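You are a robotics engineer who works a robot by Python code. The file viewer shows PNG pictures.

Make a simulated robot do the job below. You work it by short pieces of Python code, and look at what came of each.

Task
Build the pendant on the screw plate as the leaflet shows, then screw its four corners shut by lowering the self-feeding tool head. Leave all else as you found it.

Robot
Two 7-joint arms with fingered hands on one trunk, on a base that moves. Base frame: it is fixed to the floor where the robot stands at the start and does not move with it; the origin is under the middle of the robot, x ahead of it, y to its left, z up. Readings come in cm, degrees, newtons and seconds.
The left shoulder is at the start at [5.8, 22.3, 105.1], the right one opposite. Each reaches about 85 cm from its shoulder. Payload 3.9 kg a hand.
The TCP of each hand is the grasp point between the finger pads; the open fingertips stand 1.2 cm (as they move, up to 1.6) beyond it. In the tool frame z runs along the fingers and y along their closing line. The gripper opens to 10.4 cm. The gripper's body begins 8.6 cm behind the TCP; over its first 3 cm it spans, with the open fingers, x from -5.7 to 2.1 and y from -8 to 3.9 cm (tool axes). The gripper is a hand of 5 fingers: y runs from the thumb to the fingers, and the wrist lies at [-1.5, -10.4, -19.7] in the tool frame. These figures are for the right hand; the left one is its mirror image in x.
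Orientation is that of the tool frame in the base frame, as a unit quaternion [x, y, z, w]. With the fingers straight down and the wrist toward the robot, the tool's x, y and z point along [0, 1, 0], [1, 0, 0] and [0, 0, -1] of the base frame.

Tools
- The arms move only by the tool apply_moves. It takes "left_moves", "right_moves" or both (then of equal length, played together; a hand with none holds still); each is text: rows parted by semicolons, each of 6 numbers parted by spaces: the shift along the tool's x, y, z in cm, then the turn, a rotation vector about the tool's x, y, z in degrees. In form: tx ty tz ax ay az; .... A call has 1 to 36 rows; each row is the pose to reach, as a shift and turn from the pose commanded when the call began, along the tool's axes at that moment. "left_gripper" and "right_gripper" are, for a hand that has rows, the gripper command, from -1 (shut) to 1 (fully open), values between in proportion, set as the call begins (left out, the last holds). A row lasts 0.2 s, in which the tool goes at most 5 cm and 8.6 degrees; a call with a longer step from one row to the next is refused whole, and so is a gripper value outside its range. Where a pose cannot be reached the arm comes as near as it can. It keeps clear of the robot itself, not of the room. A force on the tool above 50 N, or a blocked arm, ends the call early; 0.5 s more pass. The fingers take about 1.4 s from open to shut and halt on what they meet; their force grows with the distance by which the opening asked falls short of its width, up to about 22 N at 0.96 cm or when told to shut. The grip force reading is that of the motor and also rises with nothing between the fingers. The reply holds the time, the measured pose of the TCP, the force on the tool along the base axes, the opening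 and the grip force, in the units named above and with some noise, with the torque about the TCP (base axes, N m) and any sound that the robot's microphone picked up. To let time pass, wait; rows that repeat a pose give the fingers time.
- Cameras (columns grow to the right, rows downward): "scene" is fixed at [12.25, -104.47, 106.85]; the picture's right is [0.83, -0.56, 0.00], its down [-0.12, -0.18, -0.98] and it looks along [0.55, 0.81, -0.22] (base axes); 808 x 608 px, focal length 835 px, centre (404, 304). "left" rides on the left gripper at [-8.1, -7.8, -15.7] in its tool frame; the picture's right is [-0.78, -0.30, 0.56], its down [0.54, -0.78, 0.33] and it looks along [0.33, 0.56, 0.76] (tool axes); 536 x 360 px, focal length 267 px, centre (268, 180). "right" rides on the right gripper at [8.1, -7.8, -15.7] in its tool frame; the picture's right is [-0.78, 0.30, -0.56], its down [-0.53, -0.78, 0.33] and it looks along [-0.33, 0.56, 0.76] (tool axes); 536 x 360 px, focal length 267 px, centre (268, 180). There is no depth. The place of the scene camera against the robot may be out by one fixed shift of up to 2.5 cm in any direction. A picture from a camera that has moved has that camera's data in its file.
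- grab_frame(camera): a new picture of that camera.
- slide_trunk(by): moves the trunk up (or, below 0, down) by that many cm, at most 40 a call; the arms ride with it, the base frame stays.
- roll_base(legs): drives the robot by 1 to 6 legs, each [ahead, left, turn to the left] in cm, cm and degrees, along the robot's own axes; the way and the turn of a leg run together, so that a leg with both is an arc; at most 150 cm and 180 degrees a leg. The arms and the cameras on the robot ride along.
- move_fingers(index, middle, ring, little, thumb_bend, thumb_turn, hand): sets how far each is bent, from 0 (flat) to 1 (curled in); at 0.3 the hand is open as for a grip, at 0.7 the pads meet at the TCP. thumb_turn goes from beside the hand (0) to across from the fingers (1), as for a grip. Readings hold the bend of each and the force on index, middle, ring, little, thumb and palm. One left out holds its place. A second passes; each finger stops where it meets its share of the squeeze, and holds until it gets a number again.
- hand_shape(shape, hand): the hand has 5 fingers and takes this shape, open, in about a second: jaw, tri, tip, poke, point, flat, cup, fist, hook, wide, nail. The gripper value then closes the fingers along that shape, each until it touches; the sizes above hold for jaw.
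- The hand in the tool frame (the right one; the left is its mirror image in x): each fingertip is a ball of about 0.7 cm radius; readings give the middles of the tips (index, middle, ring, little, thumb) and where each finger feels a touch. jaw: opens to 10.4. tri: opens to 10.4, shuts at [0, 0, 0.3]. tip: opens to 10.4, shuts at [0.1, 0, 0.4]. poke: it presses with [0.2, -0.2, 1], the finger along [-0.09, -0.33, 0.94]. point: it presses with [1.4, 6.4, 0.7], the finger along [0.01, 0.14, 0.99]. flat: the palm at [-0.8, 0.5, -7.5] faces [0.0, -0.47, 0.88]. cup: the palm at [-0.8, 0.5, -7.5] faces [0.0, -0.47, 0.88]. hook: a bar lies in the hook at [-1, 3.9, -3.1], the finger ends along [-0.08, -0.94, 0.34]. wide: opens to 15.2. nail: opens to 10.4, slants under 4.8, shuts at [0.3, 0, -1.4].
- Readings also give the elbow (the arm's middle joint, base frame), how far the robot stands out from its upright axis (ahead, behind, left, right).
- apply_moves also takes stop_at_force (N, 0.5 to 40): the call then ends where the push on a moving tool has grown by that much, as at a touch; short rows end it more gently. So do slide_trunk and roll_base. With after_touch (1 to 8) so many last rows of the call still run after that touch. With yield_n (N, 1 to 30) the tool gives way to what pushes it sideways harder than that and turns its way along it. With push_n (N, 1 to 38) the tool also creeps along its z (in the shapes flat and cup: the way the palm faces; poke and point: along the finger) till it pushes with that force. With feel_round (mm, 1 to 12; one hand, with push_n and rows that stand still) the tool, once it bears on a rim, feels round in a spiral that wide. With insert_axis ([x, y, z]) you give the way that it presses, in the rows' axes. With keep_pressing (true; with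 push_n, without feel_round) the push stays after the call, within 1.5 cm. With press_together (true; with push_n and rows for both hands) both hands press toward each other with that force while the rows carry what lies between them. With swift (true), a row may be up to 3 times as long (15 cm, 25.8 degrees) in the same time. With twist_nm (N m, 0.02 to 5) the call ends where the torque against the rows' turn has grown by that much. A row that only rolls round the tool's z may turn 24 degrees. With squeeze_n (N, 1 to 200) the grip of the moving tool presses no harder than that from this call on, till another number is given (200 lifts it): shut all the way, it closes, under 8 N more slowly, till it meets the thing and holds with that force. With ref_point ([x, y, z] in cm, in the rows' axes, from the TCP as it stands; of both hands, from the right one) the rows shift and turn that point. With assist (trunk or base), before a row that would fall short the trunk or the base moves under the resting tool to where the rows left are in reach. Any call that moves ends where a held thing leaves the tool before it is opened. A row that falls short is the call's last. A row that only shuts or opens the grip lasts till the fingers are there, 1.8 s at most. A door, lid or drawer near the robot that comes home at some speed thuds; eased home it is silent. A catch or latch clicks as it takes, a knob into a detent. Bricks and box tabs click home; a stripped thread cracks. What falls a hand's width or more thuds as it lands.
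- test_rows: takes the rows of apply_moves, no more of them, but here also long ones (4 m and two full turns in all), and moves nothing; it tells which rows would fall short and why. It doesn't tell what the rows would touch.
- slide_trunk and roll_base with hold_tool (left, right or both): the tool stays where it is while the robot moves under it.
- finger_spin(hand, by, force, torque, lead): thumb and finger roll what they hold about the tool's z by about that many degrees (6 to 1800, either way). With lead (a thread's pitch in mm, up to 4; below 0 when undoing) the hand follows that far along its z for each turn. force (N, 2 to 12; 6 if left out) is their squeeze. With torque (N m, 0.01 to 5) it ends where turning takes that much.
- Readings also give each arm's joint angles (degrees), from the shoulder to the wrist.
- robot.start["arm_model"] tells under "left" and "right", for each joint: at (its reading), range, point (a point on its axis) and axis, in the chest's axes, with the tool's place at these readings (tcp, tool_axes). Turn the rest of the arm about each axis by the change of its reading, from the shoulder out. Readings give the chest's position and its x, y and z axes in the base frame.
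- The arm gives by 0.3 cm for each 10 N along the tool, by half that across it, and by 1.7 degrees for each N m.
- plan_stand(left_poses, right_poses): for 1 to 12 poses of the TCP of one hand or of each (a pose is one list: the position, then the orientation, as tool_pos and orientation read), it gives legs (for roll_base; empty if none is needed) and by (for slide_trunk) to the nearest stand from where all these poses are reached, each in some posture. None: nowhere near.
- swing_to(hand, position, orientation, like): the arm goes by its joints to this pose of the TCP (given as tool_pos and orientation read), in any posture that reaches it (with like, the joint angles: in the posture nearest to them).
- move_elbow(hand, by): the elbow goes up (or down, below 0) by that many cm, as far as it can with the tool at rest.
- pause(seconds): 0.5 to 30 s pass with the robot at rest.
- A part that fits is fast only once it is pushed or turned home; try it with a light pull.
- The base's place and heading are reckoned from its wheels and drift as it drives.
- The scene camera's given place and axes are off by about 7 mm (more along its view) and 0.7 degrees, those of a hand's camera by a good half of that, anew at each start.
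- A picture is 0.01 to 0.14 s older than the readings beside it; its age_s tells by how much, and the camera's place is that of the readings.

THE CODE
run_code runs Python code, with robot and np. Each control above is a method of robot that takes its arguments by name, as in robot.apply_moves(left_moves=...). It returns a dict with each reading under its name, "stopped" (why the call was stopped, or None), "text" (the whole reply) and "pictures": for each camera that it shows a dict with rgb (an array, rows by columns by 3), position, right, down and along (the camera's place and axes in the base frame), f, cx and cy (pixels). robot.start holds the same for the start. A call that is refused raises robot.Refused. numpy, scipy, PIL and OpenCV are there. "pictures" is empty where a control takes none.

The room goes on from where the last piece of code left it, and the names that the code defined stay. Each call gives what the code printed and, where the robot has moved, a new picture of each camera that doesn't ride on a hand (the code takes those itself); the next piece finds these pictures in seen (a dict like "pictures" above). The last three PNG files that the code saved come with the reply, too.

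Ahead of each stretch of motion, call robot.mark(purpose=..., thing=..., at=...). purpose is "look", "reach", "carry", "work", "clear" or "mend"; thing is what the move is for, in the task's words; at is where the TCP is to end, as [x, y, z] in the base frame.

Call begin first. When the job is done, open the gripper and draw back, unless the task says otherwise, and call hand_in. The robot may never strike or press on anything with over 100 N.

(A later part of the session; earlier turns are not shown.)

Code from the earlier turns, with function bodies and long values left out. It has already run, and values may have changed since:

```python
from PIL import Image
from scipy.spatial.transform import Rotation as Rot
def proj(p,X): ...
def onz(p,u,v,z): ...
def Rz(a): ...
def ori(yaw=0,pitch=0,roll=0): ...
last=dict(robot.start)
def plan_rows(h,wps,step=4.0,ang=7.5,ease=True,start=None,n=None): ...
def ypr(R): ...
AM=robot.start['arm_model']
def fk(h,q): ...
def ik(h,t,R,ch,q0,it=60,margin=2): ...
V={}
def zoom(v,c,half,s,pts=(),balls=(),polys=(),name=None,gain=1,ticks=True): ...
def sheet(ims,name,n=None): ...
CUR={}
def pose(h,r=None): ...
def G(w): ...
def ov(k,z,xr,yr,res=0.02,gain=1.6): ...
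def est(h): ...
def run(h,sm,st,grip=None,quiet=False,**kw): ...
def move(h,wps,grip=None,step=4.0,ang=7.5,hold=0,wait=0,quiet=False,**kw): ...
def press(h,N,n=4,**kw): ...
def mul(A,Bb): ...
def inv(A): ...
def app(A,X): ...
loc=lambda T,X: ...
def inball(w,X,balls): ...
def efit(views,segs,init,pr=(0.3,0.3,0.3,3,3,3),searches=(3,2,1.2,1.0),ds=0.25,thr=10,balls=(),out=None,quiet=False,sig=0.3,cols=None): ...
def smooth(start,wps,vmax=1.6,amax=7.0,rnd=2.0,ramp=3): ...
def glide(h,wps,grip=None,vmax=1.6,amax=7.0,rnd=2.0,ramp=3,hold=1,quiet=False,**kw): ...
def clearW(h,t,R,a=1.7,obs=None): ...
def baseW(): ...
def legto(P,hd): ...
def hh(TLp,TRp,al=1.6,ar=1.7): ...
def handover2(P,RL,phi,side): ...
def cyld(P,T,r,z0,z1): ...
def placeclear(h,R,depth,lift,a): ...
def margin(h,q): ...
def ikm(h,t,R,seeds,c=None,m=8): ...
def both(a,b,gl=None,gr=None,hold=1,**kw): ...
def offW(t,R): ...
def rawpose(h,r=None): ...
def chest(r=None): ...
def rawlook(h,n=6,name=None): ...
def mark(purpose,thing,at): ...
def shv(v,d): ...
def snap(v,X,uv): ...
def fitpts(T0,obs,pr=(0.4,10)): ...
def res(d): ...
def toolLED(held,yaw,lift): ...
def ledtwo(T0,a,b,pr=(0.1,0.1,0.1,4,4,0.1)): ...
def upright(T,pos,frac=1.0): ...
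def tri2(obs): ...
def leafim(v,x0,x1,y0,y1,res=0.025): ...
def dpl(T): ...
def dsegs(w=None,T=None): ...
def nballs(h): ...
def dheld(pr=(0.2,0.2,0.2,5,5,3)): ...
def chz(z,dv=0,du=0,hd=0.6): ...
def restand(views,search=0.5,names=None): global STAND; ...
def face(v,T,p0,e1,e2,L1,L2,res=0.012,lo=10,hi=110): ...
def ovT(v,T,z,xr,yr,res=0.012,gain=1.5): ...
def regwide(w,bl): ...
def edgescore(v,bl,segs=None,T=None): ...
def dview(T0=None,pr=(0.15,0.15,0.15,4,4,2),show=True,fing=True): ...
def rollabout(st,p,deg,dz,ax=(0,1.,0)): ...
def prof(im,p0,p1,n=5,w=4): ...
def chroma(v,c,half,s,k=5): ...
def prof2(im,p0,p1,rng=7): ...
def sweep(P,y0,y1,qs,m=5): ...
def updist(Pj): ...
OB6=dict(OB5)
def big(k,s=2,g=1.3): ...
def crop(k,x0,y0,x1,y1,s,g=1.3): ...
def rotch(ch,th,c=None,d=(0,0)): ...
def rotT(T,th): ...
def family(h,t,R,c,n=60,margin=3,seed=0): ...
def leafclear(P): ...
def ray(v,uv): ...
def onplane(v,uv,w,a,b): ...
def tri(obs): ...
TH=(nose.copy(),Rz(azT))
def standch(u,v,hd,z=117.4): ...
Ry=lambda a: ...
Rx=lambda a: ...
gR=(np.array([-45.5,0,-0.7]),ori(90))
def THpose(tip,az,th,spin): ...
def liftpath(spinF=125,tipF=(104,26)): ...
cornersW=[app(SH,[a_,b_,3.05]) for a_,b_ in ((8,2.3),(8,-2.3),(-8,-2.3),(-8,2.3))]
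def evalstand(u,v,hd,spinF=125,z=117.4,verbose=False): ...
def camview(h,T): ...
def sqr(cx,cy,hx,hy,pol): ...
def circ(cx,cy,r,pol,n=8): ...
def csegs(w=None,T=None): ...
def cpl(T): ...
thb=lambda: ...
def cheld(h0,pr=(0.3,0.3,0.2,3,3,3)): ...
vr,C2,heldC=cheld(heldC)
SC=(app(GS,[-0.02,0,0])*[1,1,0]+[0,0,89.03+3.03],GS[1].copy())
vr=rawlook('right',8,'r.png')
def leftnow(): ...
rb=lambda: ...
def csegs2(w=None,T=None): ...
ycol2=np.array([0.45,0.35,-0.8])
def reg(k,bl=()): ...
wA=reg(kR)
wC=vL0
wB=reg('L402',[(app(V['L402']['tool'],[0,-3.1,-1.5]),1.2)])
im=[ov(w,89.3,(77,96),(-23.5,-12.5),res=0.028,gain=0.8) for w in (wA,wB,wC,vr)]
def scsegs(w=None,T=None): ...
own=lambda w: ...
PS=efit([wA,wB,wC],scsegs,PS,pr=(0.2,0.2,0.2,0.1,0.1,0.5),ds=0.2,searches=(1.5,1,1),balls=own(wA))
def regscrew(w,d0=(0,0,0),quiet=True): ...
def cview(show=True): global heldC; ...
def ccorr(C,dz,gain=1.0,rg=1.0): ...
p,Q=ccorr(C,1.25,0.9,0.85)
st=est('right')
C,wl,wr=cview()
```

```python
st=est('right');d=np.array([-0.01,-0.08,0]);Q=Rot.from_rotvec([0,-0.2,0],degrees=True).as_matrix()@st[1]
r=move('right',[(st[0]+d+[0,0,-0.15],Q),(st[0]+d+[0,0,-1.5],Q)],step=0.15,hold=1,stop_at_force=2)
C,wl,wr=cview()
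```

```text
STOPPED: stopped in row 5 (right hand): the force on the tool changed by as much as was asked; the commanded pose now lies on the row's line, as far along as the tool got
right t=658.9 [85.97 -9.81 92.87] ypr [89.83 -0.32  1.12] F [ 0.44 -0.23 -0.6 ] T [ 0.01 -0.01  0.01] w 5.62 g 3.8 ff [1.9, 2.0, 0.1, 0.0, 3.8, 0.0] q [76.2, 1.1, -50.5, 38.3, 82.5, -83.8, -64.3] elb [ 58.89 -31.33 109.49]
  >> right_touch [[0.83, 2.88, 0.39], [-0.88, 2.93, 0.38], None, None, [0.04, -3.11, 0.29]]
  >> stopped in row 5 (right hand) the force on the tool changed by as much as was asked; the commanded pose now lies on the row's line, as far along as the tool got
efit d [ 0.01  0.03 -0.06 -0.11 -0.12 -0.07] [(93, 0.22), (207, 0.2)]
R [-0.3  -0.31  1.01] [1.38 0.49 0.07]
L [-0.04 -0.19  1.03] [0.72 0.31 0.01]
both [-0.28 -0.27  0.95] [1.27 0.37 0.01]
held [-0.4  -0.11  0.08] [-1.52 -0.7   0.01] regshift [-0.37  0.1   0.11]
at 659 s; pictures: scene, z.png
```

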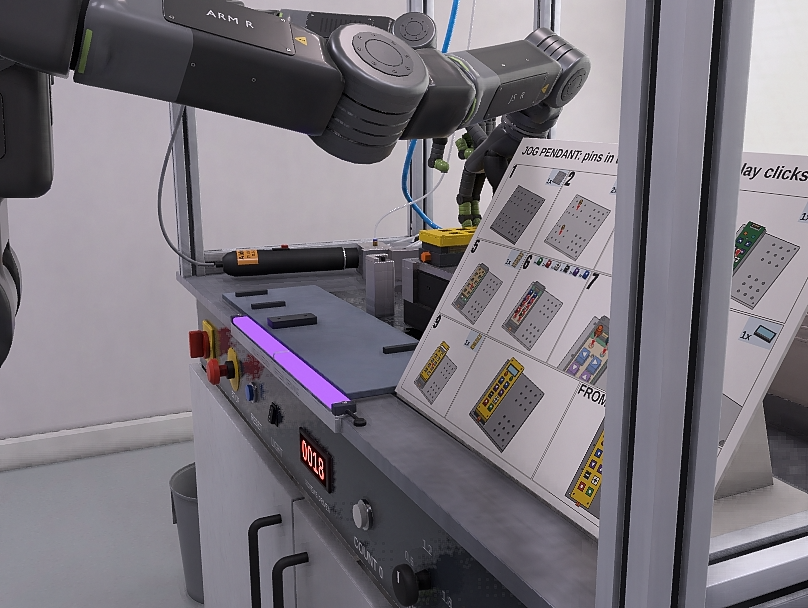

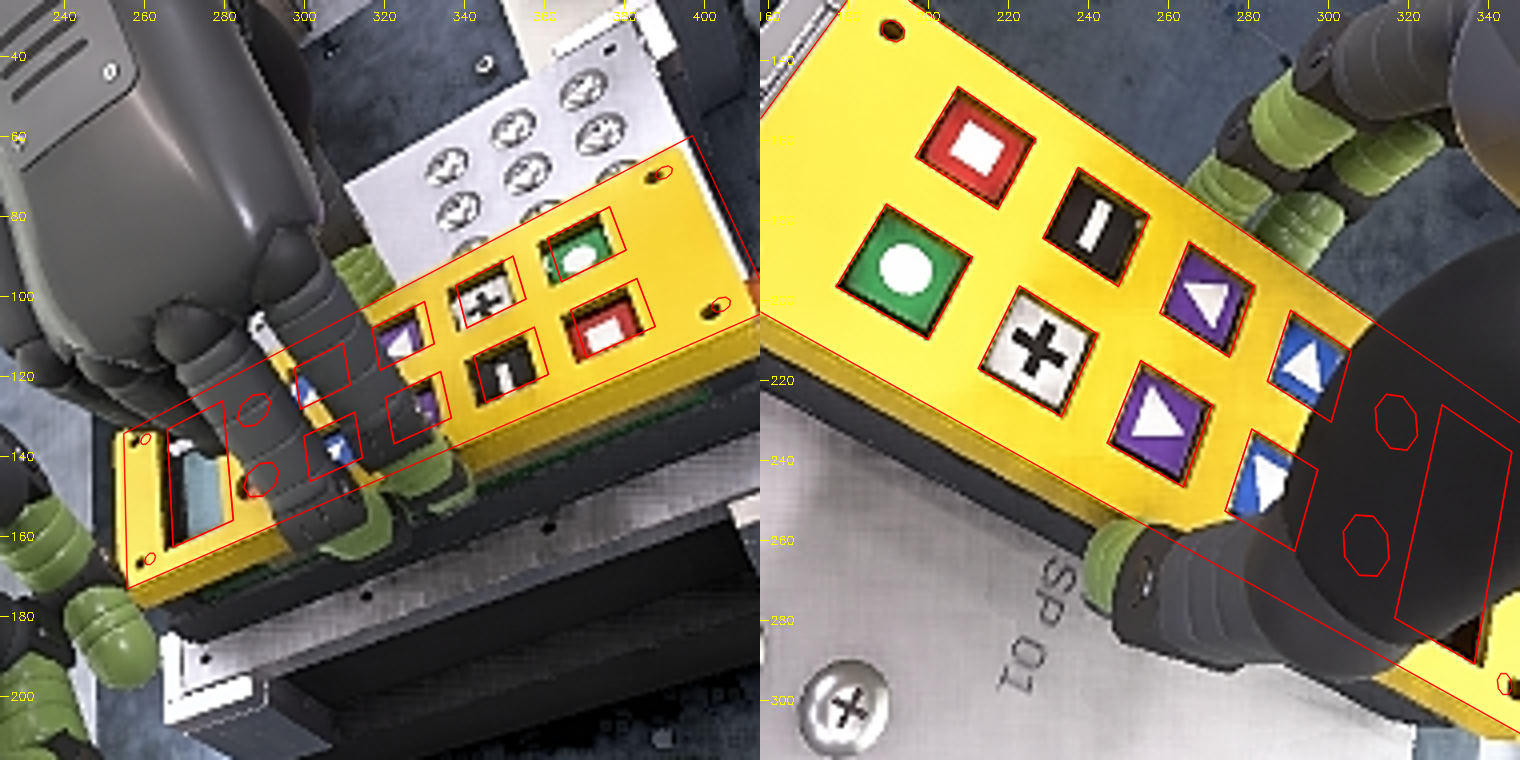

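```python
def cview(show=True):
    global heldC
    wl=leftnow();w=rawlook('right',8);w['nomask']=False;wr=regwide(shv(w,np.array([-0.15,0.15,0.05])),thb());CUR['right']=wr['tool']
    Cg=mul(wr['tool'],heldC)
    Cr=efit([wr],csegs2,Cg,pr=(0.2,0.2,0.05,0.5,0.5,1),ds=0.2,searches=(2.5,1.5,1),cols=ycol2,balls=thb(),quiet=True)
    Cl=efit([wl],csegs2,Cr,pr=(0.2,0.2,0.1,0.5,0.5,1),ds=0.2,searches=(2.5,1.5,1),cols=ycol2,balls=rb(),quiet=True)
    C=efit([wl,wr],lambda w_,T_:[s for s in csegs2() if not inball(w_,app(T_,0.5*(s[0]+s[1])),rb() if w_ is wl else thb())],Cr,pr=(0.2,0.2,0.2,1,1,1),ds=0.2,searches=(2,1.2,1),cols=ycol2)
    for nm,c_ in (('R',Cr),('L',Cl),('both',C)): print(nm,loc(SC,c_[0]),Rot.from_matrix(SC[1].T@c_[1]).as_rotvec(degrees=True))
    h=mul(inv(wr['tool']),C);print('held',h[0],Rot.from_matrix(h[1]@ori(90)).as_rotvec(degrees=True),'regshift',wr['tool'][0]-w['tool'][0])
    if show: sheet([zoom(wl,proj(wl,C[0]),95,4,polys=cpl(C)),zoom(wr,proj(wr,C[0])-[20,0],95,4,polys=cpl(C))],'z.png')
    return C,wl,wr
heldC=(np.array([-0.35,-0.17,-0.02]),Rot.from_rotvec([-0.28,-0.87,0.08],degrees=True).as_matrix()@ori(90).T)
C,wl,wr=cview()
```

```text
efit d [ 0.    0.   -0.    0.04  0.   -0.02] [(165, 0.11)]
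efit d [-0.02 -0.07  0.13 -0.56 -0.32 -0.1 ] [(179, 0.15), (203, 0.2)]
R [-0.02 -0.1   0.92] [0.86 0.47 0.17]
L [-0.03 -0.21  1.01] [0.49 0.22 0.04]
both [-0.05 -0.17  1.05] [0.29 0.15 0.08]
held [-0.35 -0.22 -0.13] [-0.7  -0.84  0.04] regshift [-0.09  0.31 -0.  ]
at 659 s; pictures: z.png
```

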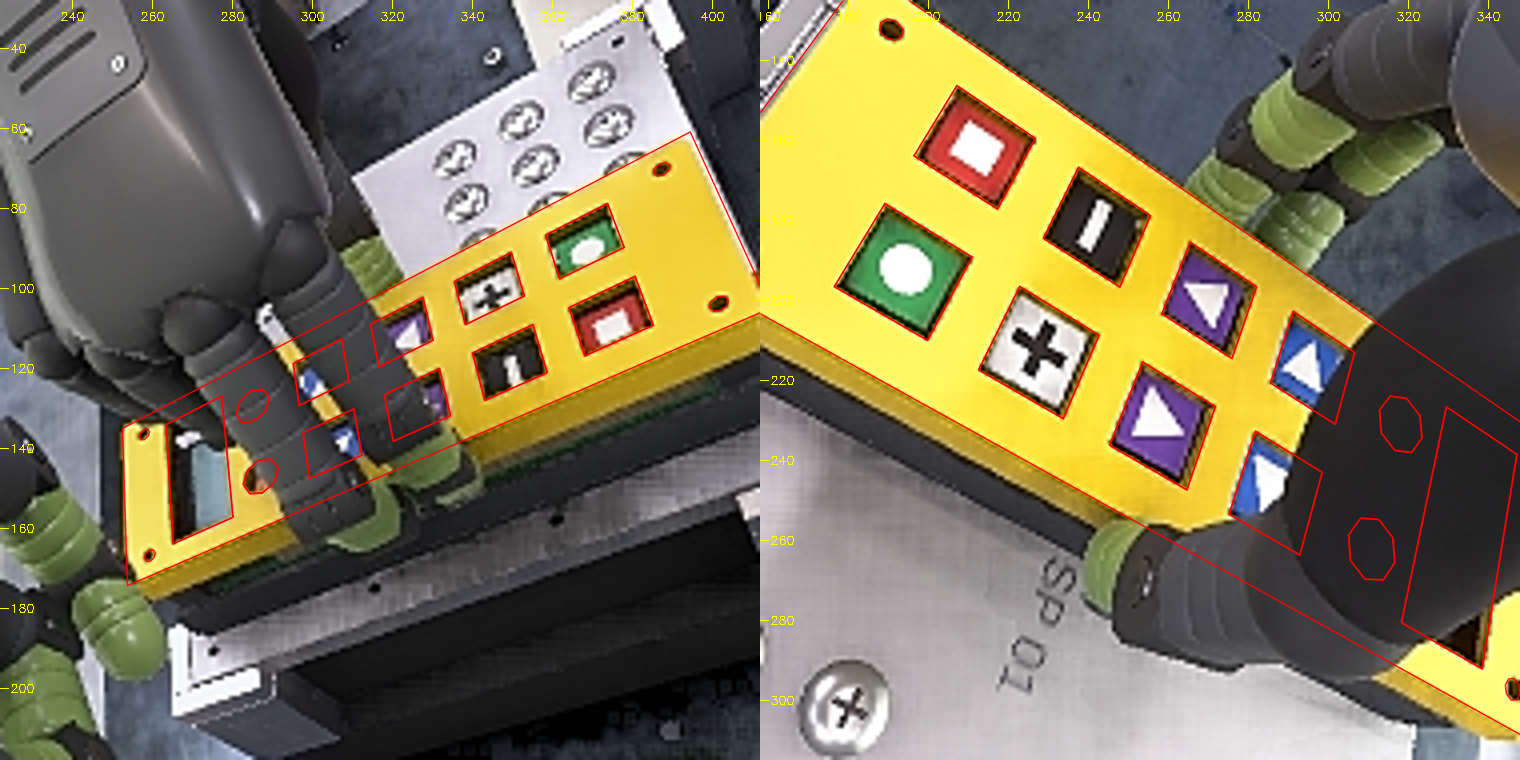

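```python
st=est('right');d=np.array([0.02,0.15,0.03])
r=move('right',[(st[0]+d,st[1])],step=0.08,hold=1)
C,wl,wr=cview(False)
```

```text
right t=659.5 [85.93 -9.56 92.94] ypr [89.83 -0.32  1.12] F [-0.79 -0.13 -0.8 ] T [-0.01 -0.   -0.02] w 5.62 g 3.8 ff [1.9, 1.9, 0.0, 0.0, 3.8, 0.1] q [76.3, 0.8, -50.6, 37.9, 82.4, -83.7, -64.2] elb [ 59.06 -31.33 109.83]
  >> right_touch [[0.81, 2.95, 0.43], [-0.88, 2.84, 0.42], None, None, [0.06, -3.02, 0.33]]
efit d [ 0.    0.   -0.    0.04 -0.   -0.02] [(165, 0.12)]
efit d [-0.02 -0.04  0.08 -0.29  0.33  0.13] [(174, 0.15), (209, 0.18)]
R [-0.01  0.12  1.02] [ 0.3   0.37 -0.03]
L [-0.03  0.03  1.06] [0.   0.55 0.19]
both [-0.03  0.07  1.1 ] [0.  0.7 0.1]
held [-0.34 -0.22 -0.12] [-0.41 -0.34  0.06] regshift [-0.1   0.13  0.04]
at 660 s; pictures: scene
```

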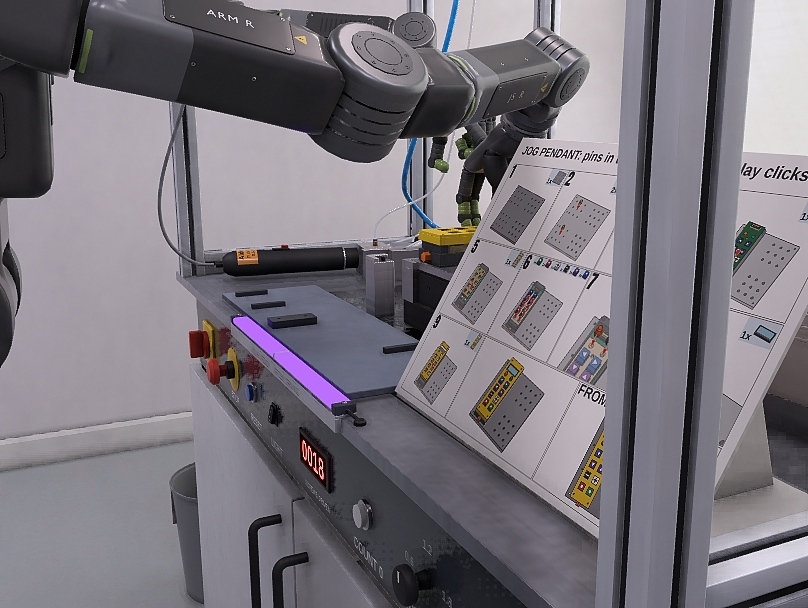

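```python
def wristturn(st,rv,h='right'):
    w=st[0]+st[1]@np.array([-1.5 if h=='right' else 1.5,-10.4,-19.7]);Q=Rot.from_rotvec(rv,degrees=True).as_matrix();return w+Q@(st[0]-w),Q@st[1]
st=est('right');p,Q=wristturn(st,[-0.22,-0.12,0])
r=move('right',[(p,Q),(p+[0,0,-1.35],Q)],step=0.15,hold=1,stop_at_force=2)
C,wl,wr=cview()
```

```text
STOPPED: stopped in row 10 (right hand): the force on the tool changed by as much as was asked; the commanded pose now lies on the row's line, as far along as the tool got
right t=662.0 [85.85 -9.58 91.93] ypr [89.72 -0.51  0.65] F [-0.39 -0.06 -0.3 ] T [ 0.02 -0.01  0.03] w 5.62 g 4.1 ff [1.9, 1.9, 0.0, 0.0, 4.1, 0.0] q [75.5, 0.6, -50.7, 37.6, 81.8, -82.8, -65.0] elb [ 59.06 -31.12 108.98]
  >> right_touch [[0.7, 2.9, 0.4], [-0.8, 2.89, 0.37], None, None, [-0.01, -3.16, 0.24]]
  >> stopped in row 10 (right hand) the force on the tool changed by as much as was asked; the commanded pose now lies on the row's line, as far along as the tool got
efit d [ 0.    0.   -0.    0.05 -0.05 -0.03] [(165, 0.11)]
efit d [ 0.   -0.02  0.05  0.1   0.17  0.06] [(136, 0.16), (143, 0.18)]
R [0.   0.06 0.  ] [-0.05 -0.12  0.05]
L [0.02 0.07 0.1 ] [-0.12 -0.14  0.16]
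both [0.   0.04 0.05] [0.05 0.05 0.11]
held [-0.35 -0.22 -0.13] [-0.87 -0.78  0.13] regshift [-0.05  0.2  -0.03]
at 662 s; pictures: scene, z.png
```

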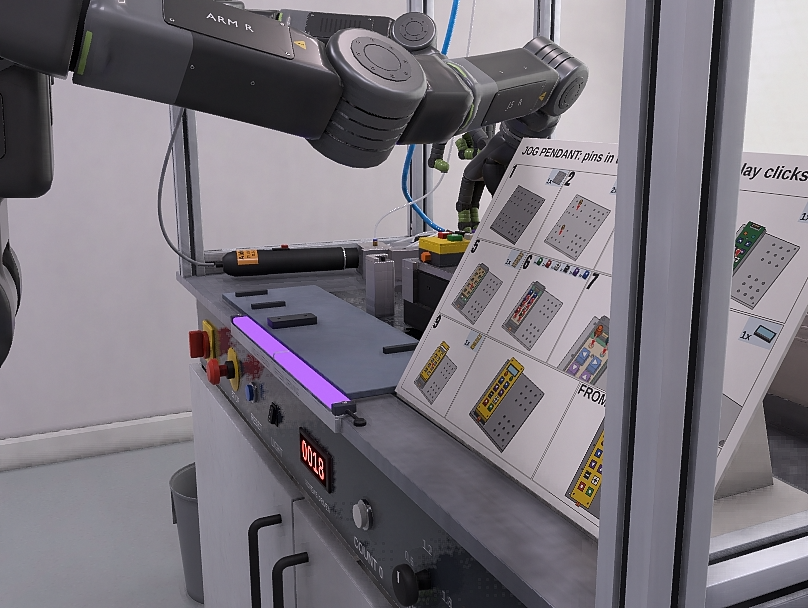

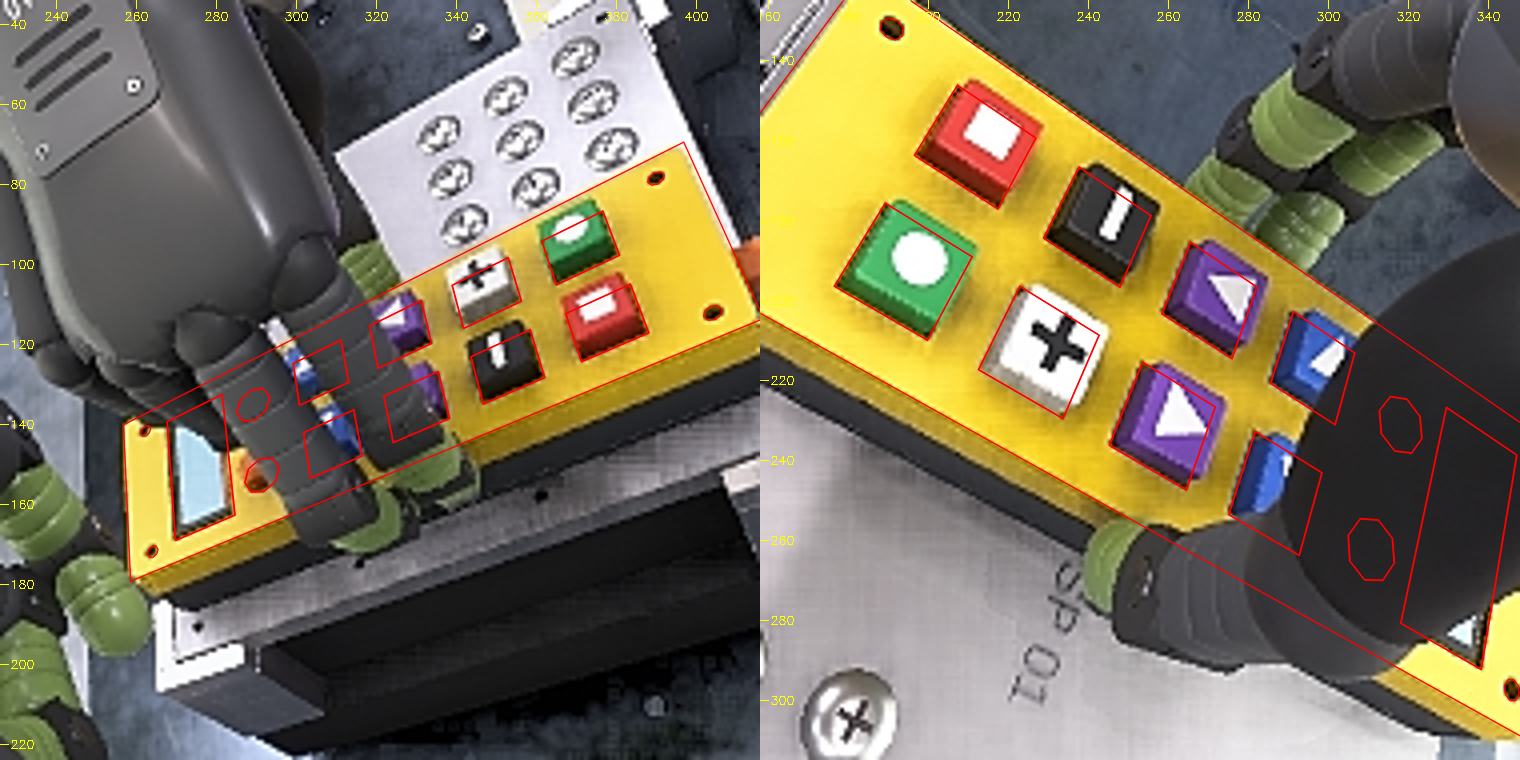

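```python
mark('work','yellow cover',[85.9,-9.6,91.8])
r=press('right',4,5)
C,wl,wr=cview(False)
sheet([crop(wl,240,50,430,210,5),crop(wr,140,110,330,270,5)],'z.png')
```

```text
right t=663.2 [85.98 -9.68 91.85] ypr [89.72 -0.39  0.54] F [0.91 1.26 3.4 ] T [ 0.   -0.03  0.04] w 5.61 g 3.8 ff [2.2, 2.2, 0.0, 0.1, 3.9, 0.0] q [75.3, 0.7, -50.6, 37.7, 81.8, -82.6, -65.2] elb [ 58.97 -31.09 108.93]
  >> right_mean force [0.17, 0.31, 2.36]
  >> right_touch [[0.81, 2.93, 0.34], [-0.71, 2.92, 0.39], None, None, [-0.09, -3.08, 0.34]]
efit d [ 0.    0.    0.    0.07 -0.04 -0.03] [(165, 0.13)]
efit d [ 0.01 -0.02  0.03  0.09  0.16  0.08] [(130, 0.19), (144, 0.27)]
R [-0.01  0.04  0.03] [ 0.02 -0.08 -0.08]
L [0.03 0.05 0.1 ] [ 0.02 -0.12  0.18]
both [-0.    0.02  0.06] [ 0.12  0.08 -0.  ]
held [-0.38 -0.19 -0.19] [-0.84 -0.6   0.09] regshift [-0.08  0.17 -0.03]
at 663 s; pictures: scene, z.png
```

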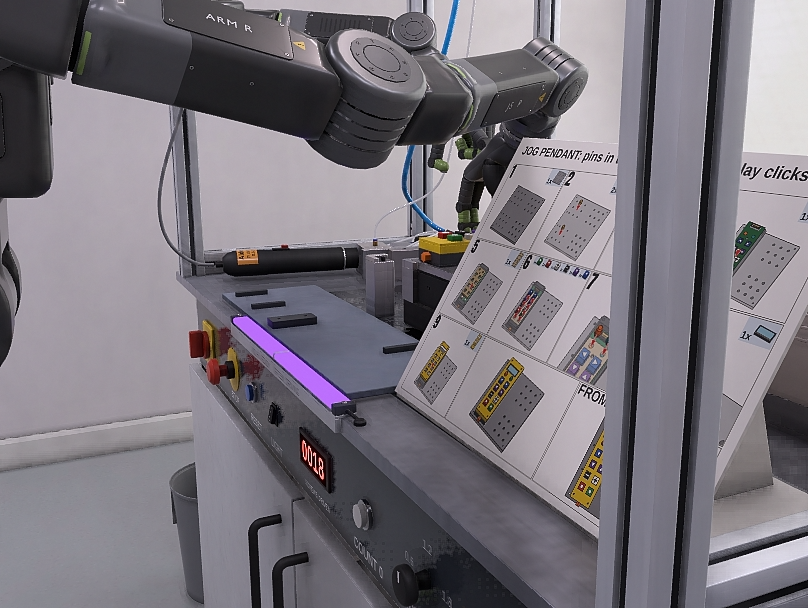

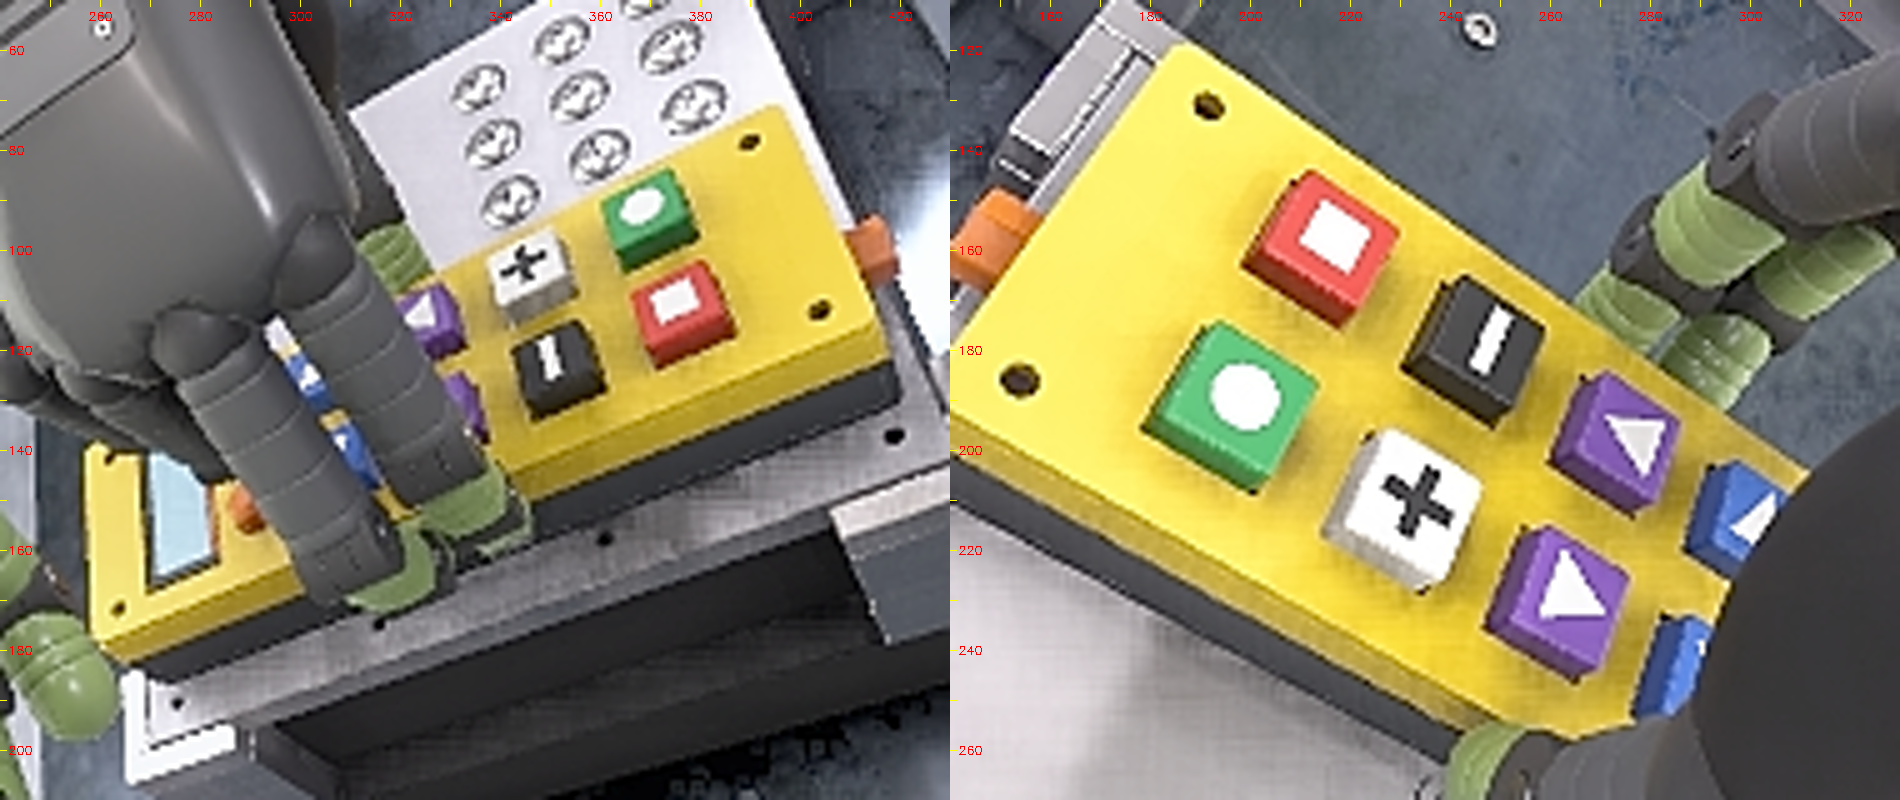

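```python
def follow(h,q,sm,c_,margin=3):
    em=0;out=[]
    for p,Q in sm:
        q,e,P=ik(h,p,Q,c_,q,margin=margin);em=max(em,e);out.append((q,P))
    return q,em,out
def qmargin(h,qs):
    lo,hi=np.array(AM[h]['range']).T;m=np.minimum(np.array(qs)-lo,hi-np.array(qs)).min(0);return np.round(m)
def stand2(u,v,hd,spinF=110,verbose=False):
    c_=standch(u,v,hd);T0=mul(TH,gR)
    q,e,P=ik('right',T0[0],T0[1],c_,np.array([61,0,-55,55,60,-62,-38.]),margin=3)
    Ts=liftpath(spinF);Ts+=[(np.array([100,15,98.]),Ts[-1][1]),(np.array([95,0,98.]),Ts[-1][1])]+[(c,Ts[-1][1]) for c in cornersW]
    sm=plan_rows('right',[mul(T_,gR) for T_ in Ts],3,5,start=T0)
    q1,em,out=follow('right',q,sm,c_)
    if verbose:
        for (p,Q),(q_,P_) in list(zip(sm,out))[::3]: print(np.round(p),np.round(q_),np.round(P_[3]),np.round(P_[5]))
    return round(e,1),np.round(q),np.round(P[3]),round(em,1),qmargin('right',[o[0] for o in out]),np.round(q1)
for s in ((26.3,20,0),(25,15,15),(25,18,15),(24,12,25),(24,15,25),(24,8,30),(24,12,30),(24,8,38)): print(s,*stand2(*s))
# base outline from the right camera
print(onz(V['R405'],0,0,0) if False else '',V['R405']['position'])
Image.fromarray(np.hstack([crop('R403',0,230,170,360,5),crop('R405',0,230,170,360,5)])).save('z.png')
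```

```text
(26.3, 20, 0) 0.0 [ 60.  -8. -56.  50.  63. -64. -38.] [ 57.   4. 101.] 0.0 [78.  9. 91. 31. 71. 24. 87.] [ 67.  21.  15. 110.  48. -91.  84.]
(25, 15, 15) 0.0 [ 58.   3. -53.  58.  60. -63. -28.] [ 60.   1. 100.] 0.0 [83. 16. 94. 24. 75.  8. 85.] [  69.   22.   26.  120.   39. -106.   83.]
(25, 18, 15) 0.0 [ 56.   8. -52.  64.  60. -64. -28.] [60.  1. 99.] 0.0 [83. 20. 95. 26. 72. 12. 85.] [  66.   30.   28.  118.   46. -103.   84.]
(24, 12, 25) 0.0 [ 57.  12. -50.  63.  58. -62. -22.] [63. -1. 99.] 0.0 [85. 22. 97. 19. 76.  3. 84.] [  68.   30.   30.  125.   38. -111.   85.]
(24, 15, 25) 0.0 [ 54.  17. -50.  69.  59. -63. -22.] [63. -1. 99.] 0.0 [86. 27. 97. 21. 73.  5. 83.] [  66.   35.   34.  123.   43. -109.   85.]
(24, 8, 30) 0.0 [ 57.  13. -50.  61.  57. -61. -19.] [ 64.  -1. 100.] 0.0 [85. 22. 97. 14. 78.  3. 79.] [  65.   36.   28.  130.   38. -110.   93.]
(24, 12, 30) 0.0 [ 54.  19. -49.  70.  58. -62. -18.] [64. -1. 99.] 0.0 [87. 28. 98. 17. 75.  3. 82.] [  64.   40.   34.  127.   44. -110.   90.]
(24, 8, 38) 0.0 [ 52.  24. -46.  72.  56. -62. -13.] [66. -2. 99.] 0.0 [ 88.  31. 101.  12.  77.   3.  73.] [  57.   51.   37.  132.   48. -110.   99.]
 [ 52.9  -11.51 103.4 ]
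at 663 s; pictures: z.png
```

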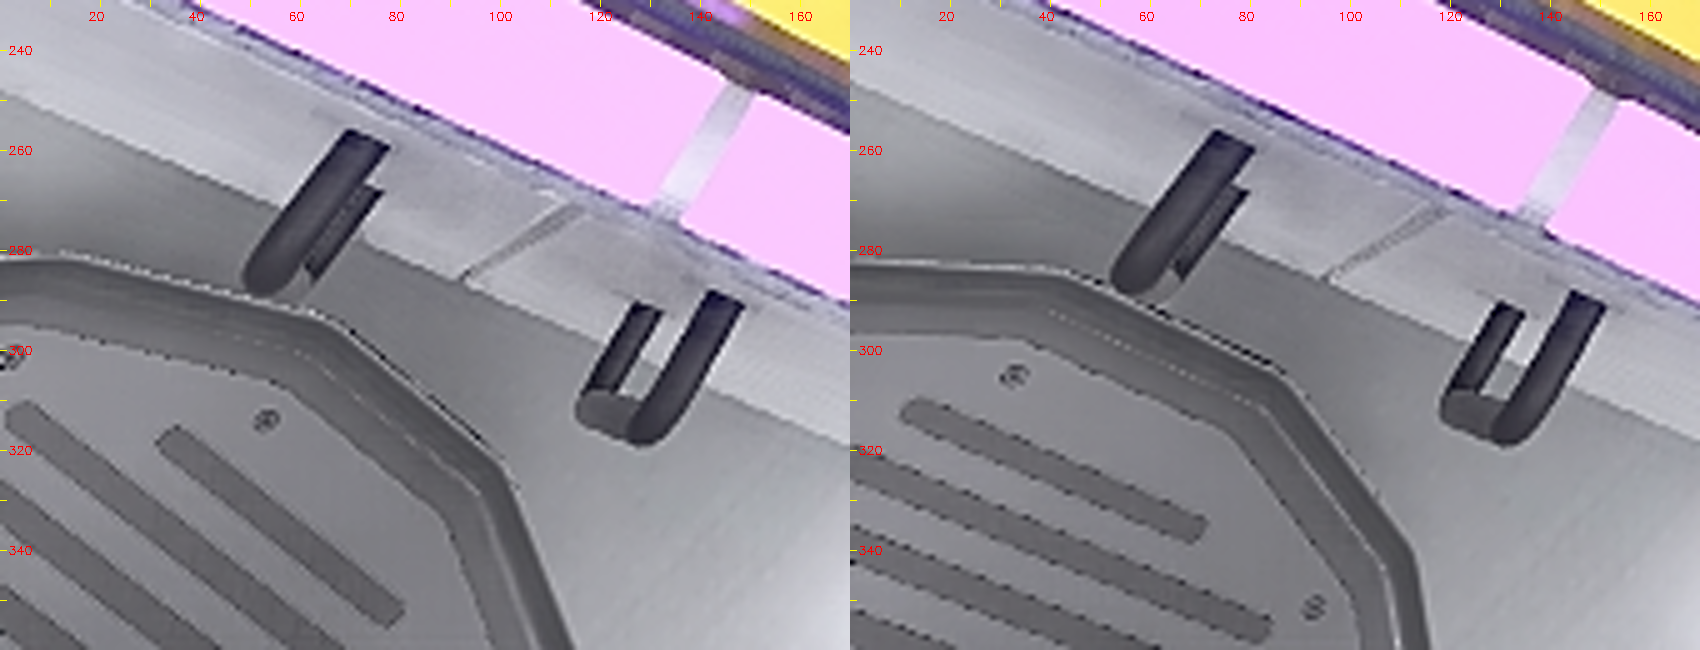

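```python
S2=(24.5,13,22);bp,hd0=baseW();print(bp,hd0,legto(S2[:2],S2[2]))
ch=chest();c2=standch(*S2)
def rel(T,ca,cb):  # pose riding from chest ca to chest cb
    return mul(cb,mul(inv(ca),T))
RW=(np.array([75.5,26,99]),ori(84));Rpre=rel(RW,c2,ch);print(Rpre[0],ypr(Rpre[1]))
stR=est('right');stL=est('left')
smR=smooth(stR,[(stR[0]+[0,0,4.5],stR[1]),Rpre],vmax=1.4,amax=5,rnd=1.5)
LW=(np.array([54.5,20,92]),ori(0))
for nm,wp in (('a',[(np.array([76,5,100]),ori(-55)),(np.array([62,9,96]),ori(-20)),LW]),('b',[(np.array([72,2,100]),ori(-40)),(np.array([58,6,94]),ori(-10)),LW])):
    smL=smooth(stL,wp,vmax=2.6,amax=7,rnd=3)
    q,em,out=follow('left',np.array(last['left_joint angles']),smL,ch)
    print(nm,len(smL),em,[(np.round(P[3]).tolist(),round(updist(P),1)) for q_,P in out[::3]],np.round(q))
    for s in np.linspace(0,1,6):
        c_=standch(bp[0]+(S2[0]-bp[0])*s,bp[1]+(S2[1]-bp[1])*s,hd0+(S2[2]-hd0)*s);q,e,P=ik('left',LW[0],LW[1],c_,q);print('  ',round(e,1),np.round(q),np.round(P[3]),round(updist(P),1),hh(LW,rel(Rpre,ch,c_),2.8,4))
    n=max(len(smL),len(smR));print([hh(smL[min(i,len(smL)-1)],smR[min(i,len(smR)-1)],2.8,4.2)[0] for i in range(n)])
q,em,out=follow('right',np.array(last['right_joint angles']),smR,ch);print(len(smR),em,np.round(q),[min(leafclear(P)) for q_,P in out])
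T0=mul(TH,gR);q,em,out=follow('right',q,plan_rows('right',[(T0[0]+[0,-1,8],T0[1]),T0],2,5,start=RW),c2);print(em,np.round(q),np.round(out[-1][1]))
```

```text
[26.19 -7.8 ] -3.4000000000000004 [1.7, 20.97, 25.4]
[ 78.09 -17.89  98.96] [58.43 -0.05 -0.02]
a 19 6.315238576021649 [([60.0, 29.0, 120.0], 11.4), ([56.0, 35.0, 124.0], 6.0), ([51.0, 38.0, 128.0], 5.1), ([48.0, 40.0, 128.0], 7.1), ([46.0, 41.0, 129.0], 8.7), ([38.0, 46.0, 120.0], 11.5), ([29.0, 47.0, 112.0], 12.9)] [ 136.  103. -142.  141.   63.  -67.   46.]
   5.7 [ 133.  103. -140.  142.   61.  -66.   48.] [ 29.  47. 112.] 13.7 (34.69, 7, 7)
   5.2 [ 130.   65. -145.  142.   54.  -56.   82.] [ 40.  48. 125.] 11.1 (28.85, 7, 7)
   3.7 [ 130.   35. -145.  142.   48.  -53.  111.] [ 46.  43. 133.] 8.9 (23.71, 7, 7)
   1.6 [ 132.   13. -142.  142.   43.  -53.  132.] [ 47.  39. 136.] 8.5 (19.79, 7, 7)
   0.0 [ 129.    4. -134.  139.   45.  -57.  135.] [ 47.  40. 136.] 9.0 (16.14, 0, 7)
   0.0 [ 128.   -6. -127.  132.   51.  -56.  132.] [ 45.  40. 135.] 10.1 (13.88, 5, 7)
[4.76, 4.7, 4.71, 5.42, 7.06, 9.01, 11.1, 13.29, 15.59, 17.99, 20.48, 23.08, 25.85, 27.72, 29.46, 31.21, 32.97, 34.15, 34.74]
b 20 6.569104794644327 [([60.0, 29.0, 120.0], 11.3), ([56.0, 34.0, 125.0], 6.6), ([52.0, 34.0, 132.0], 7.2), ([51.0, 36.0, 132.0], 6.5), ([53.0, 31.0, 135.0], 10.0), ([46.0, 42.0, 127.0], 8.4), ([31.0, 47.0, 113.0], 12.8)] [ 136.  103. -142.  141.   63.  -67.   46.]
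   5.7 [ 133.  103. -140.  142.   61.  -66.   48.] [ 29.  47. 112.] 13.7 (34.69, 7, 7)
   5.2 [ 130.   65. -145.  142.   54.  -56.   82.] [ 40.  48. 125.] 11.1 (28.85, 7, 7)
   3.7 [ 130.   35. -145.  142.   48.  -53.  111.] [ 46.  43. 133.] 8.9 (23.71, 7, 7)
   1.6 [ 132.   13. -142.  142.   43.  -53.  132.] [ 47.  39. 136.] 8.5 (19.79, 7, 7)
   0.0 [ 129.    4. -134.  139.   45.  -57.  135.] [ 47.  40. 136.] 9.0 (16.14, 0, 7)
   0.0 [ 128.   -6. -127.  132.   51.  -56.  132.] [ 45.  40. 135.] 10.1 (13.88, 5, 7)
[4.6, 4.21, 3.76, 4.22, 5.67, 7.42, 9.26, 11.4, 13.7, 16.13, 18.67, 21.28, 22.78, 24.43, 26.43, 28.46, 30.52, 32.62, 34.03, 34.74]
14 0.017954068238327528 [ 65.  28. -47.  93.  72. -82. -11.] [8.5, 8.8, 9.4, 10.0, 9.4, 8.8, 8.6, 8.8, 9.1, 9.7, 10.4, 11.1, 10.9, 10.8]
0.0005685467406549594 [ 58.  11. -55.  62.  61. -61. -22.] [[ 33.  -0. 117.]
 [ 35.  -7. 117.]
 [ 43.  -5. 112.]
 [ 63.  -1. 100.]
 [ 69.   7. 100.]
 [ 79.  25. 102.]
 [ 79.  28.  97.]]
at 663 s; pictures: none, as the robot has not moved
```

```python
def fkW(h,q,c_):
    p,Q,pts,axs=fk(h,q);return c_[0]+c_[1]@p,c_[1]@Q,c_[0]+pts@c_[1].T
L1=(np.array([68.,9,96]),ori(-30,10));R1=(np.array([82.,-11,99]),ori(80))
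fam=[(q,P) for q,P in family('left',L1[0],L1[1],ch,n=80) if q[5]<0]
for q,P in fam: print(np.round(q),np.round(P[3]),round(updist(P),1))
qg=ik('left',L1[0],L1[1],ch,np.array([40,25,-40,115,55,-90,20.]))[0];print('goal',np.round(qg))
q0=np.array(last['left_joint angles'])
for s in np.linspace(0,1,9):
    p,Q,P=fkW('left',q0+(qg-q0)*s,ch);print(np.round(p,1),np.round(ypr(Q)),np.round(P[3]),round(updist(P),1),hh((p,Q),R1,2.8,4.3),{k:v for k,v in clearW('left',p,Q,2.8,OB6).items() if v[0]<4})
q=qg;qr=follow('right',np.array(last['right_joint angles']),plan_rows('right',[R1],2,5,start=pose('right')),ch)[0]
for s in np.linspace(0,1,6):
    c_=standch(bp[0]+(S2[0]-bp[0])*s,bp[1]+(S2[1]-bp[1])*s,hd0+(S2[2]-hd0)*s);q,e,P=ik('left',L1[0],L1[1],c_,q);qr,er,Pr=ik('right',R1[0],R1[1],c_,qr);print('  ',round(e,1),np.round(q),np.round(P[3]),round(updist(P),1),'|',round(er,1),np.round(qr),np.round(Pr[3]),leafclear(Pr))
```

```text
[  21.    4.    8.  137.   28. -112.  -13.] [43. 17. 87.] 23.4
[  19.   23.   -1.  137.   39. -101.    4.] [42. 26. 89.] 19.1
[ 20.  35.  -8. 137.  44. -92.  14.] [42. 32. 92.] 15.3
[ 27.  53. -22. 137.  49. -77.  27.] [ 42.  40. 100.] 11.6
[ 45.  67. -45. 137.  50. -64.  39.] [ 43.  43. 108.] 9.8
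[ 62.  71. -65. 137.  49. -58.  46.] [ 43.  44. 112.] 9.2
[  98.   72. -105.  137.   47.  -49.   55.] [ 44.  44. 118.] 8.7
[-63. 111.  54. 137.  44. -44.  63.] [ 45.  44. 122.] 8.4
[-48. 117.  35. 137.  38. -38.  74.] [ 46.  42. 126.] 8.3
[-34. 135.  14. 137.  14. -28. 109.] [ 47.  36. 135.] 9.1
[-32. 144.   8. 137.  -1. -27. 130.] [ 48.  33. 138.] 10.8
goal [ 26.  51. -20. 137.  48. -79.  26.]
[88.8  3.2 98.9] [-76.   4.   0.] [ 60.  28. 120.] 12.3 (7.62, 0, 0) {}
[83.2  0.6 94.7] [-77.   2.  -7.] [ 60.  29. 116.] 11.1 (2.55, 0, 0) {}
[78.5 -0.8 92.3] [-77.   1. -11.] [ 59.  31. 112.] 9.8 (2.02, 2, 0) {'stand': (1.97, 0), 'post2': (2.22, 1), 'pend': (2.44, 0), 'keys': (3.09, 0)}
[74.9 -1.2 91.2] [-75.  -0. -13.] [ 57.  32. 108.] 8.5 (3.22, 3, 0) {'stand': (0.86, 0), 'post2': (1.0, 1), 'pend': (2.2, 0), 'keys': (3.85, 0)}
[72.3 -0.6 90.9] [-70.  -1. -12.] [ 55.  33. 105.] 7.2 (5.54, 3, 0) {'stand': (2.56, 0), 'post2': (2.21, 1)}
[70.7  0.8 91.3] [-62.  -1. -10.] [ 52.  35. 102.] 6.8 (8.24, 3, 0) {'post2': (2.21, 0)}
[69.6  3.  92.2] [-53.   1.  -7.] [ 49.  36. 101.] 8.0 (11.14, 2, 0) {'post2': (3.08, 0)}
[68.8  5.8 93.7] [-42.   4.  -3.] [45. 38. 99.] 9.8 (13.7, 0, 0) {}
[68.  9. 96.] [-30.  10.   0.] [42. 39. 99.] 11.9 (16.73, 0, 0) {}
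   0.0 [ 26.  51. -20. 137.  48. -79.  25.] [42. 39. 99.] 12.2 | 0.0 [ 73.  12. -49.  67.  80. -85. -39.] [ 58. -37. 108.] [16.7, 10.1, 16.6]
   0.0 [ 37.  38. -33. 132.  42. -84.  26.] [44. 39. 97.] 11.0 | 0.0 [ 70.  24. -45.  74.  82. -87. -39.] [ 58. -37. 107.] [16.0, 9.8, 16.6]
   0.0 [ 44.  26. -42. 126.  36. -87.  27.] [45. 38. 96.] 10.3 | 0.0 [ 66.  35. -41.  80.  85. -88. -40.] [ 58. -36. 106.] [16.0, 9.8, 16.6]
   0.0 [ 48.  15. -50. 119.  32. -87.  27.] [45. 39. 96.] 10.0 | 0.0 [ 61.  47. -36.  84.  90. -89. -42.] [ 57. -35. 107.] [16.7, 10.2, 16.6]
   0.0 [ 51.   4. -56. 112.  29. -86.  27.] [45. 39. 96.] 10.1 | 0.0 [ 54.  59. -30.  86.  95. -88. -46.] [ 56. -34. 108.] [18.2, 11.0, 16.6]
   0.0 [ 53.  -6. -61. 103.  27. -84.  27.] [44. 39. 97.] 10.4 | 0.0 [ 42.  72. -23.  86. 104. -85. -52.] [ 55. -32. 110.] [20.9, 12.4, 16.6]
at 663 s; pictures: none, as the robot has not moved
```

```python
TLn=pose('left');fam=[(q,P) for q,P in family('left',TLn[0],TLn[1],ch,n=80) if q[5]<0]
for q,P in fam: print(np.round(q),np.round(P[3]),round(updist(P),1))
stL=est('left');smL=smooth(stL,[(np.array([78,6,100]),ori(-55,8)),L1],vmax=2.2,amax=7,rnd=3);print(len(smL))
for q,P in fam:
    if P[3][2]<112 and P[3][1]>12:
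        q1,em,out=follow('left',q,smL,ch);m1=min(updist(P_) for q_,P_ in out);res=[]
        for s in np.linspace(0,1,6):
            c_=standch(bp[0]+(S2[0]-bp[0])*s,bp[1]+(S2[1]-bp[1])*s,hd0+(S2[2]-hd0)*s);q1,e,P1=ik('left',L1[0],L1[1],c_,q1);res.append((round(updist(P1),1)))
        print(np.round(P[3]),round(em,1),np.round(out[-1][0]),np.round(out[-1][1][3]),round(m1,1),res,np.round(q1),np.round(P1[3]))
```

```text
[  65.    4.   -0.   59.   43. -104.  -58.] [ 61.  15. 104.] 25.3
[  68.   -9.   26.   59.   13. -111.  -72.] [ 61.   8. 105.] 30.4
[ 70.  21. -35.  59.  77. -88. -49.] [ 60.  23. 107.] 17.1
[  78.  -20.   56.   59.  -20. -110.  -89.] [ 60.   3. 110.] 33.2
[ 89.  32. -82.  59. 115. -67. -51.] [ 60.  28. 116.] 12.3
[ 104.   30. -113.   59.  143.  -56.  -61.] [ 60.  28. 122.] 13.0
[ 110.   27. -127.   59.  158.  -53.  -67.] [ 60.  26. 125.] 14.3
[ 114.  -15.  140.   59.  -93.  -79. -110.] [ 60.   5. 128.] 32.1
13
[ 61.  15. 104.] 0.0 [  20.    5.    8.  137.   29. -111.  -12.] [43. 17. 87.] 22.9 [23.3, 23.0, 22.4, 21.7, 21.0, 18.8] [ 33. -21. -44. 103.   9. -92.   3.] [39. 29. 92.]
[ 60.  23. 107.] 0.0 [ 25.  51. -19. 137.  48. -80.  26.] [42. 39. 98.] 8.0 [12.3, 11.1, 10.4, 10.1, 10.2, 10.4] [ 52.  -6. -61. 103.  27. -84.  27.] [44. 39. 97.]
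at 663 s; pictures: none, as the robot has not moved
```

```python
mark('clear','yellow cover',R1[0])
st=est('right');r=run('right',[st]*2,st,G(7.2),squeeze_n=200);print(last['right_fingertips'])
st=est('right');r=glide('right',[(st[0]+[0,0,3.5],st[1]),R1],vmax=1.3,amax=5,rnd=1.2,hold=0)
vl=rawlook('left',8,'l.png');vr=rawlook('right',8,'r.png')
```

```text
right t=665.6 [86.   -9.63 91.86] ypr [89.72 -0.5   0.53] F [-0.81 -0.03  0.9 ] T [ 0.   -0.01 -0.04] w 7.09 g 0.0 ff [0.1, 0.0, 0.1, 0.1, 0.1, 0.1] q [75.4, 0.5, -50.6, 37.5, 81.7, -82.7, -65.1] elb [ 58.91 -31.04 109.07]
  >> right_mean force [-0.3, -0.18, 0.67]
[[0.91, 4.22, 0.41], [-0.95, 4.26, 0.35], [-2.46, -0.6, -5.56], [-3.63, -0.82, -6.26], [-0.03, -4.4, 0.29]]
right t=667.8 [ 82.03 -11.15  98.91] ypr [80.01  0.06  0.36] F [-0.53  0.12 -0.1 ] T [ 0.01  0.02 -0.03] w 7.09 g 0.1 ff [0.0, 0.0, 0.0, 0.0, 0.0, 0.0] q [72.3, 11.9, -48.1, 67.4, 79.3, -85.4, -38.9] elb [ 57.73 -37.58 107.48]
at 668 s; pictures: scene, l.png, r.png
```

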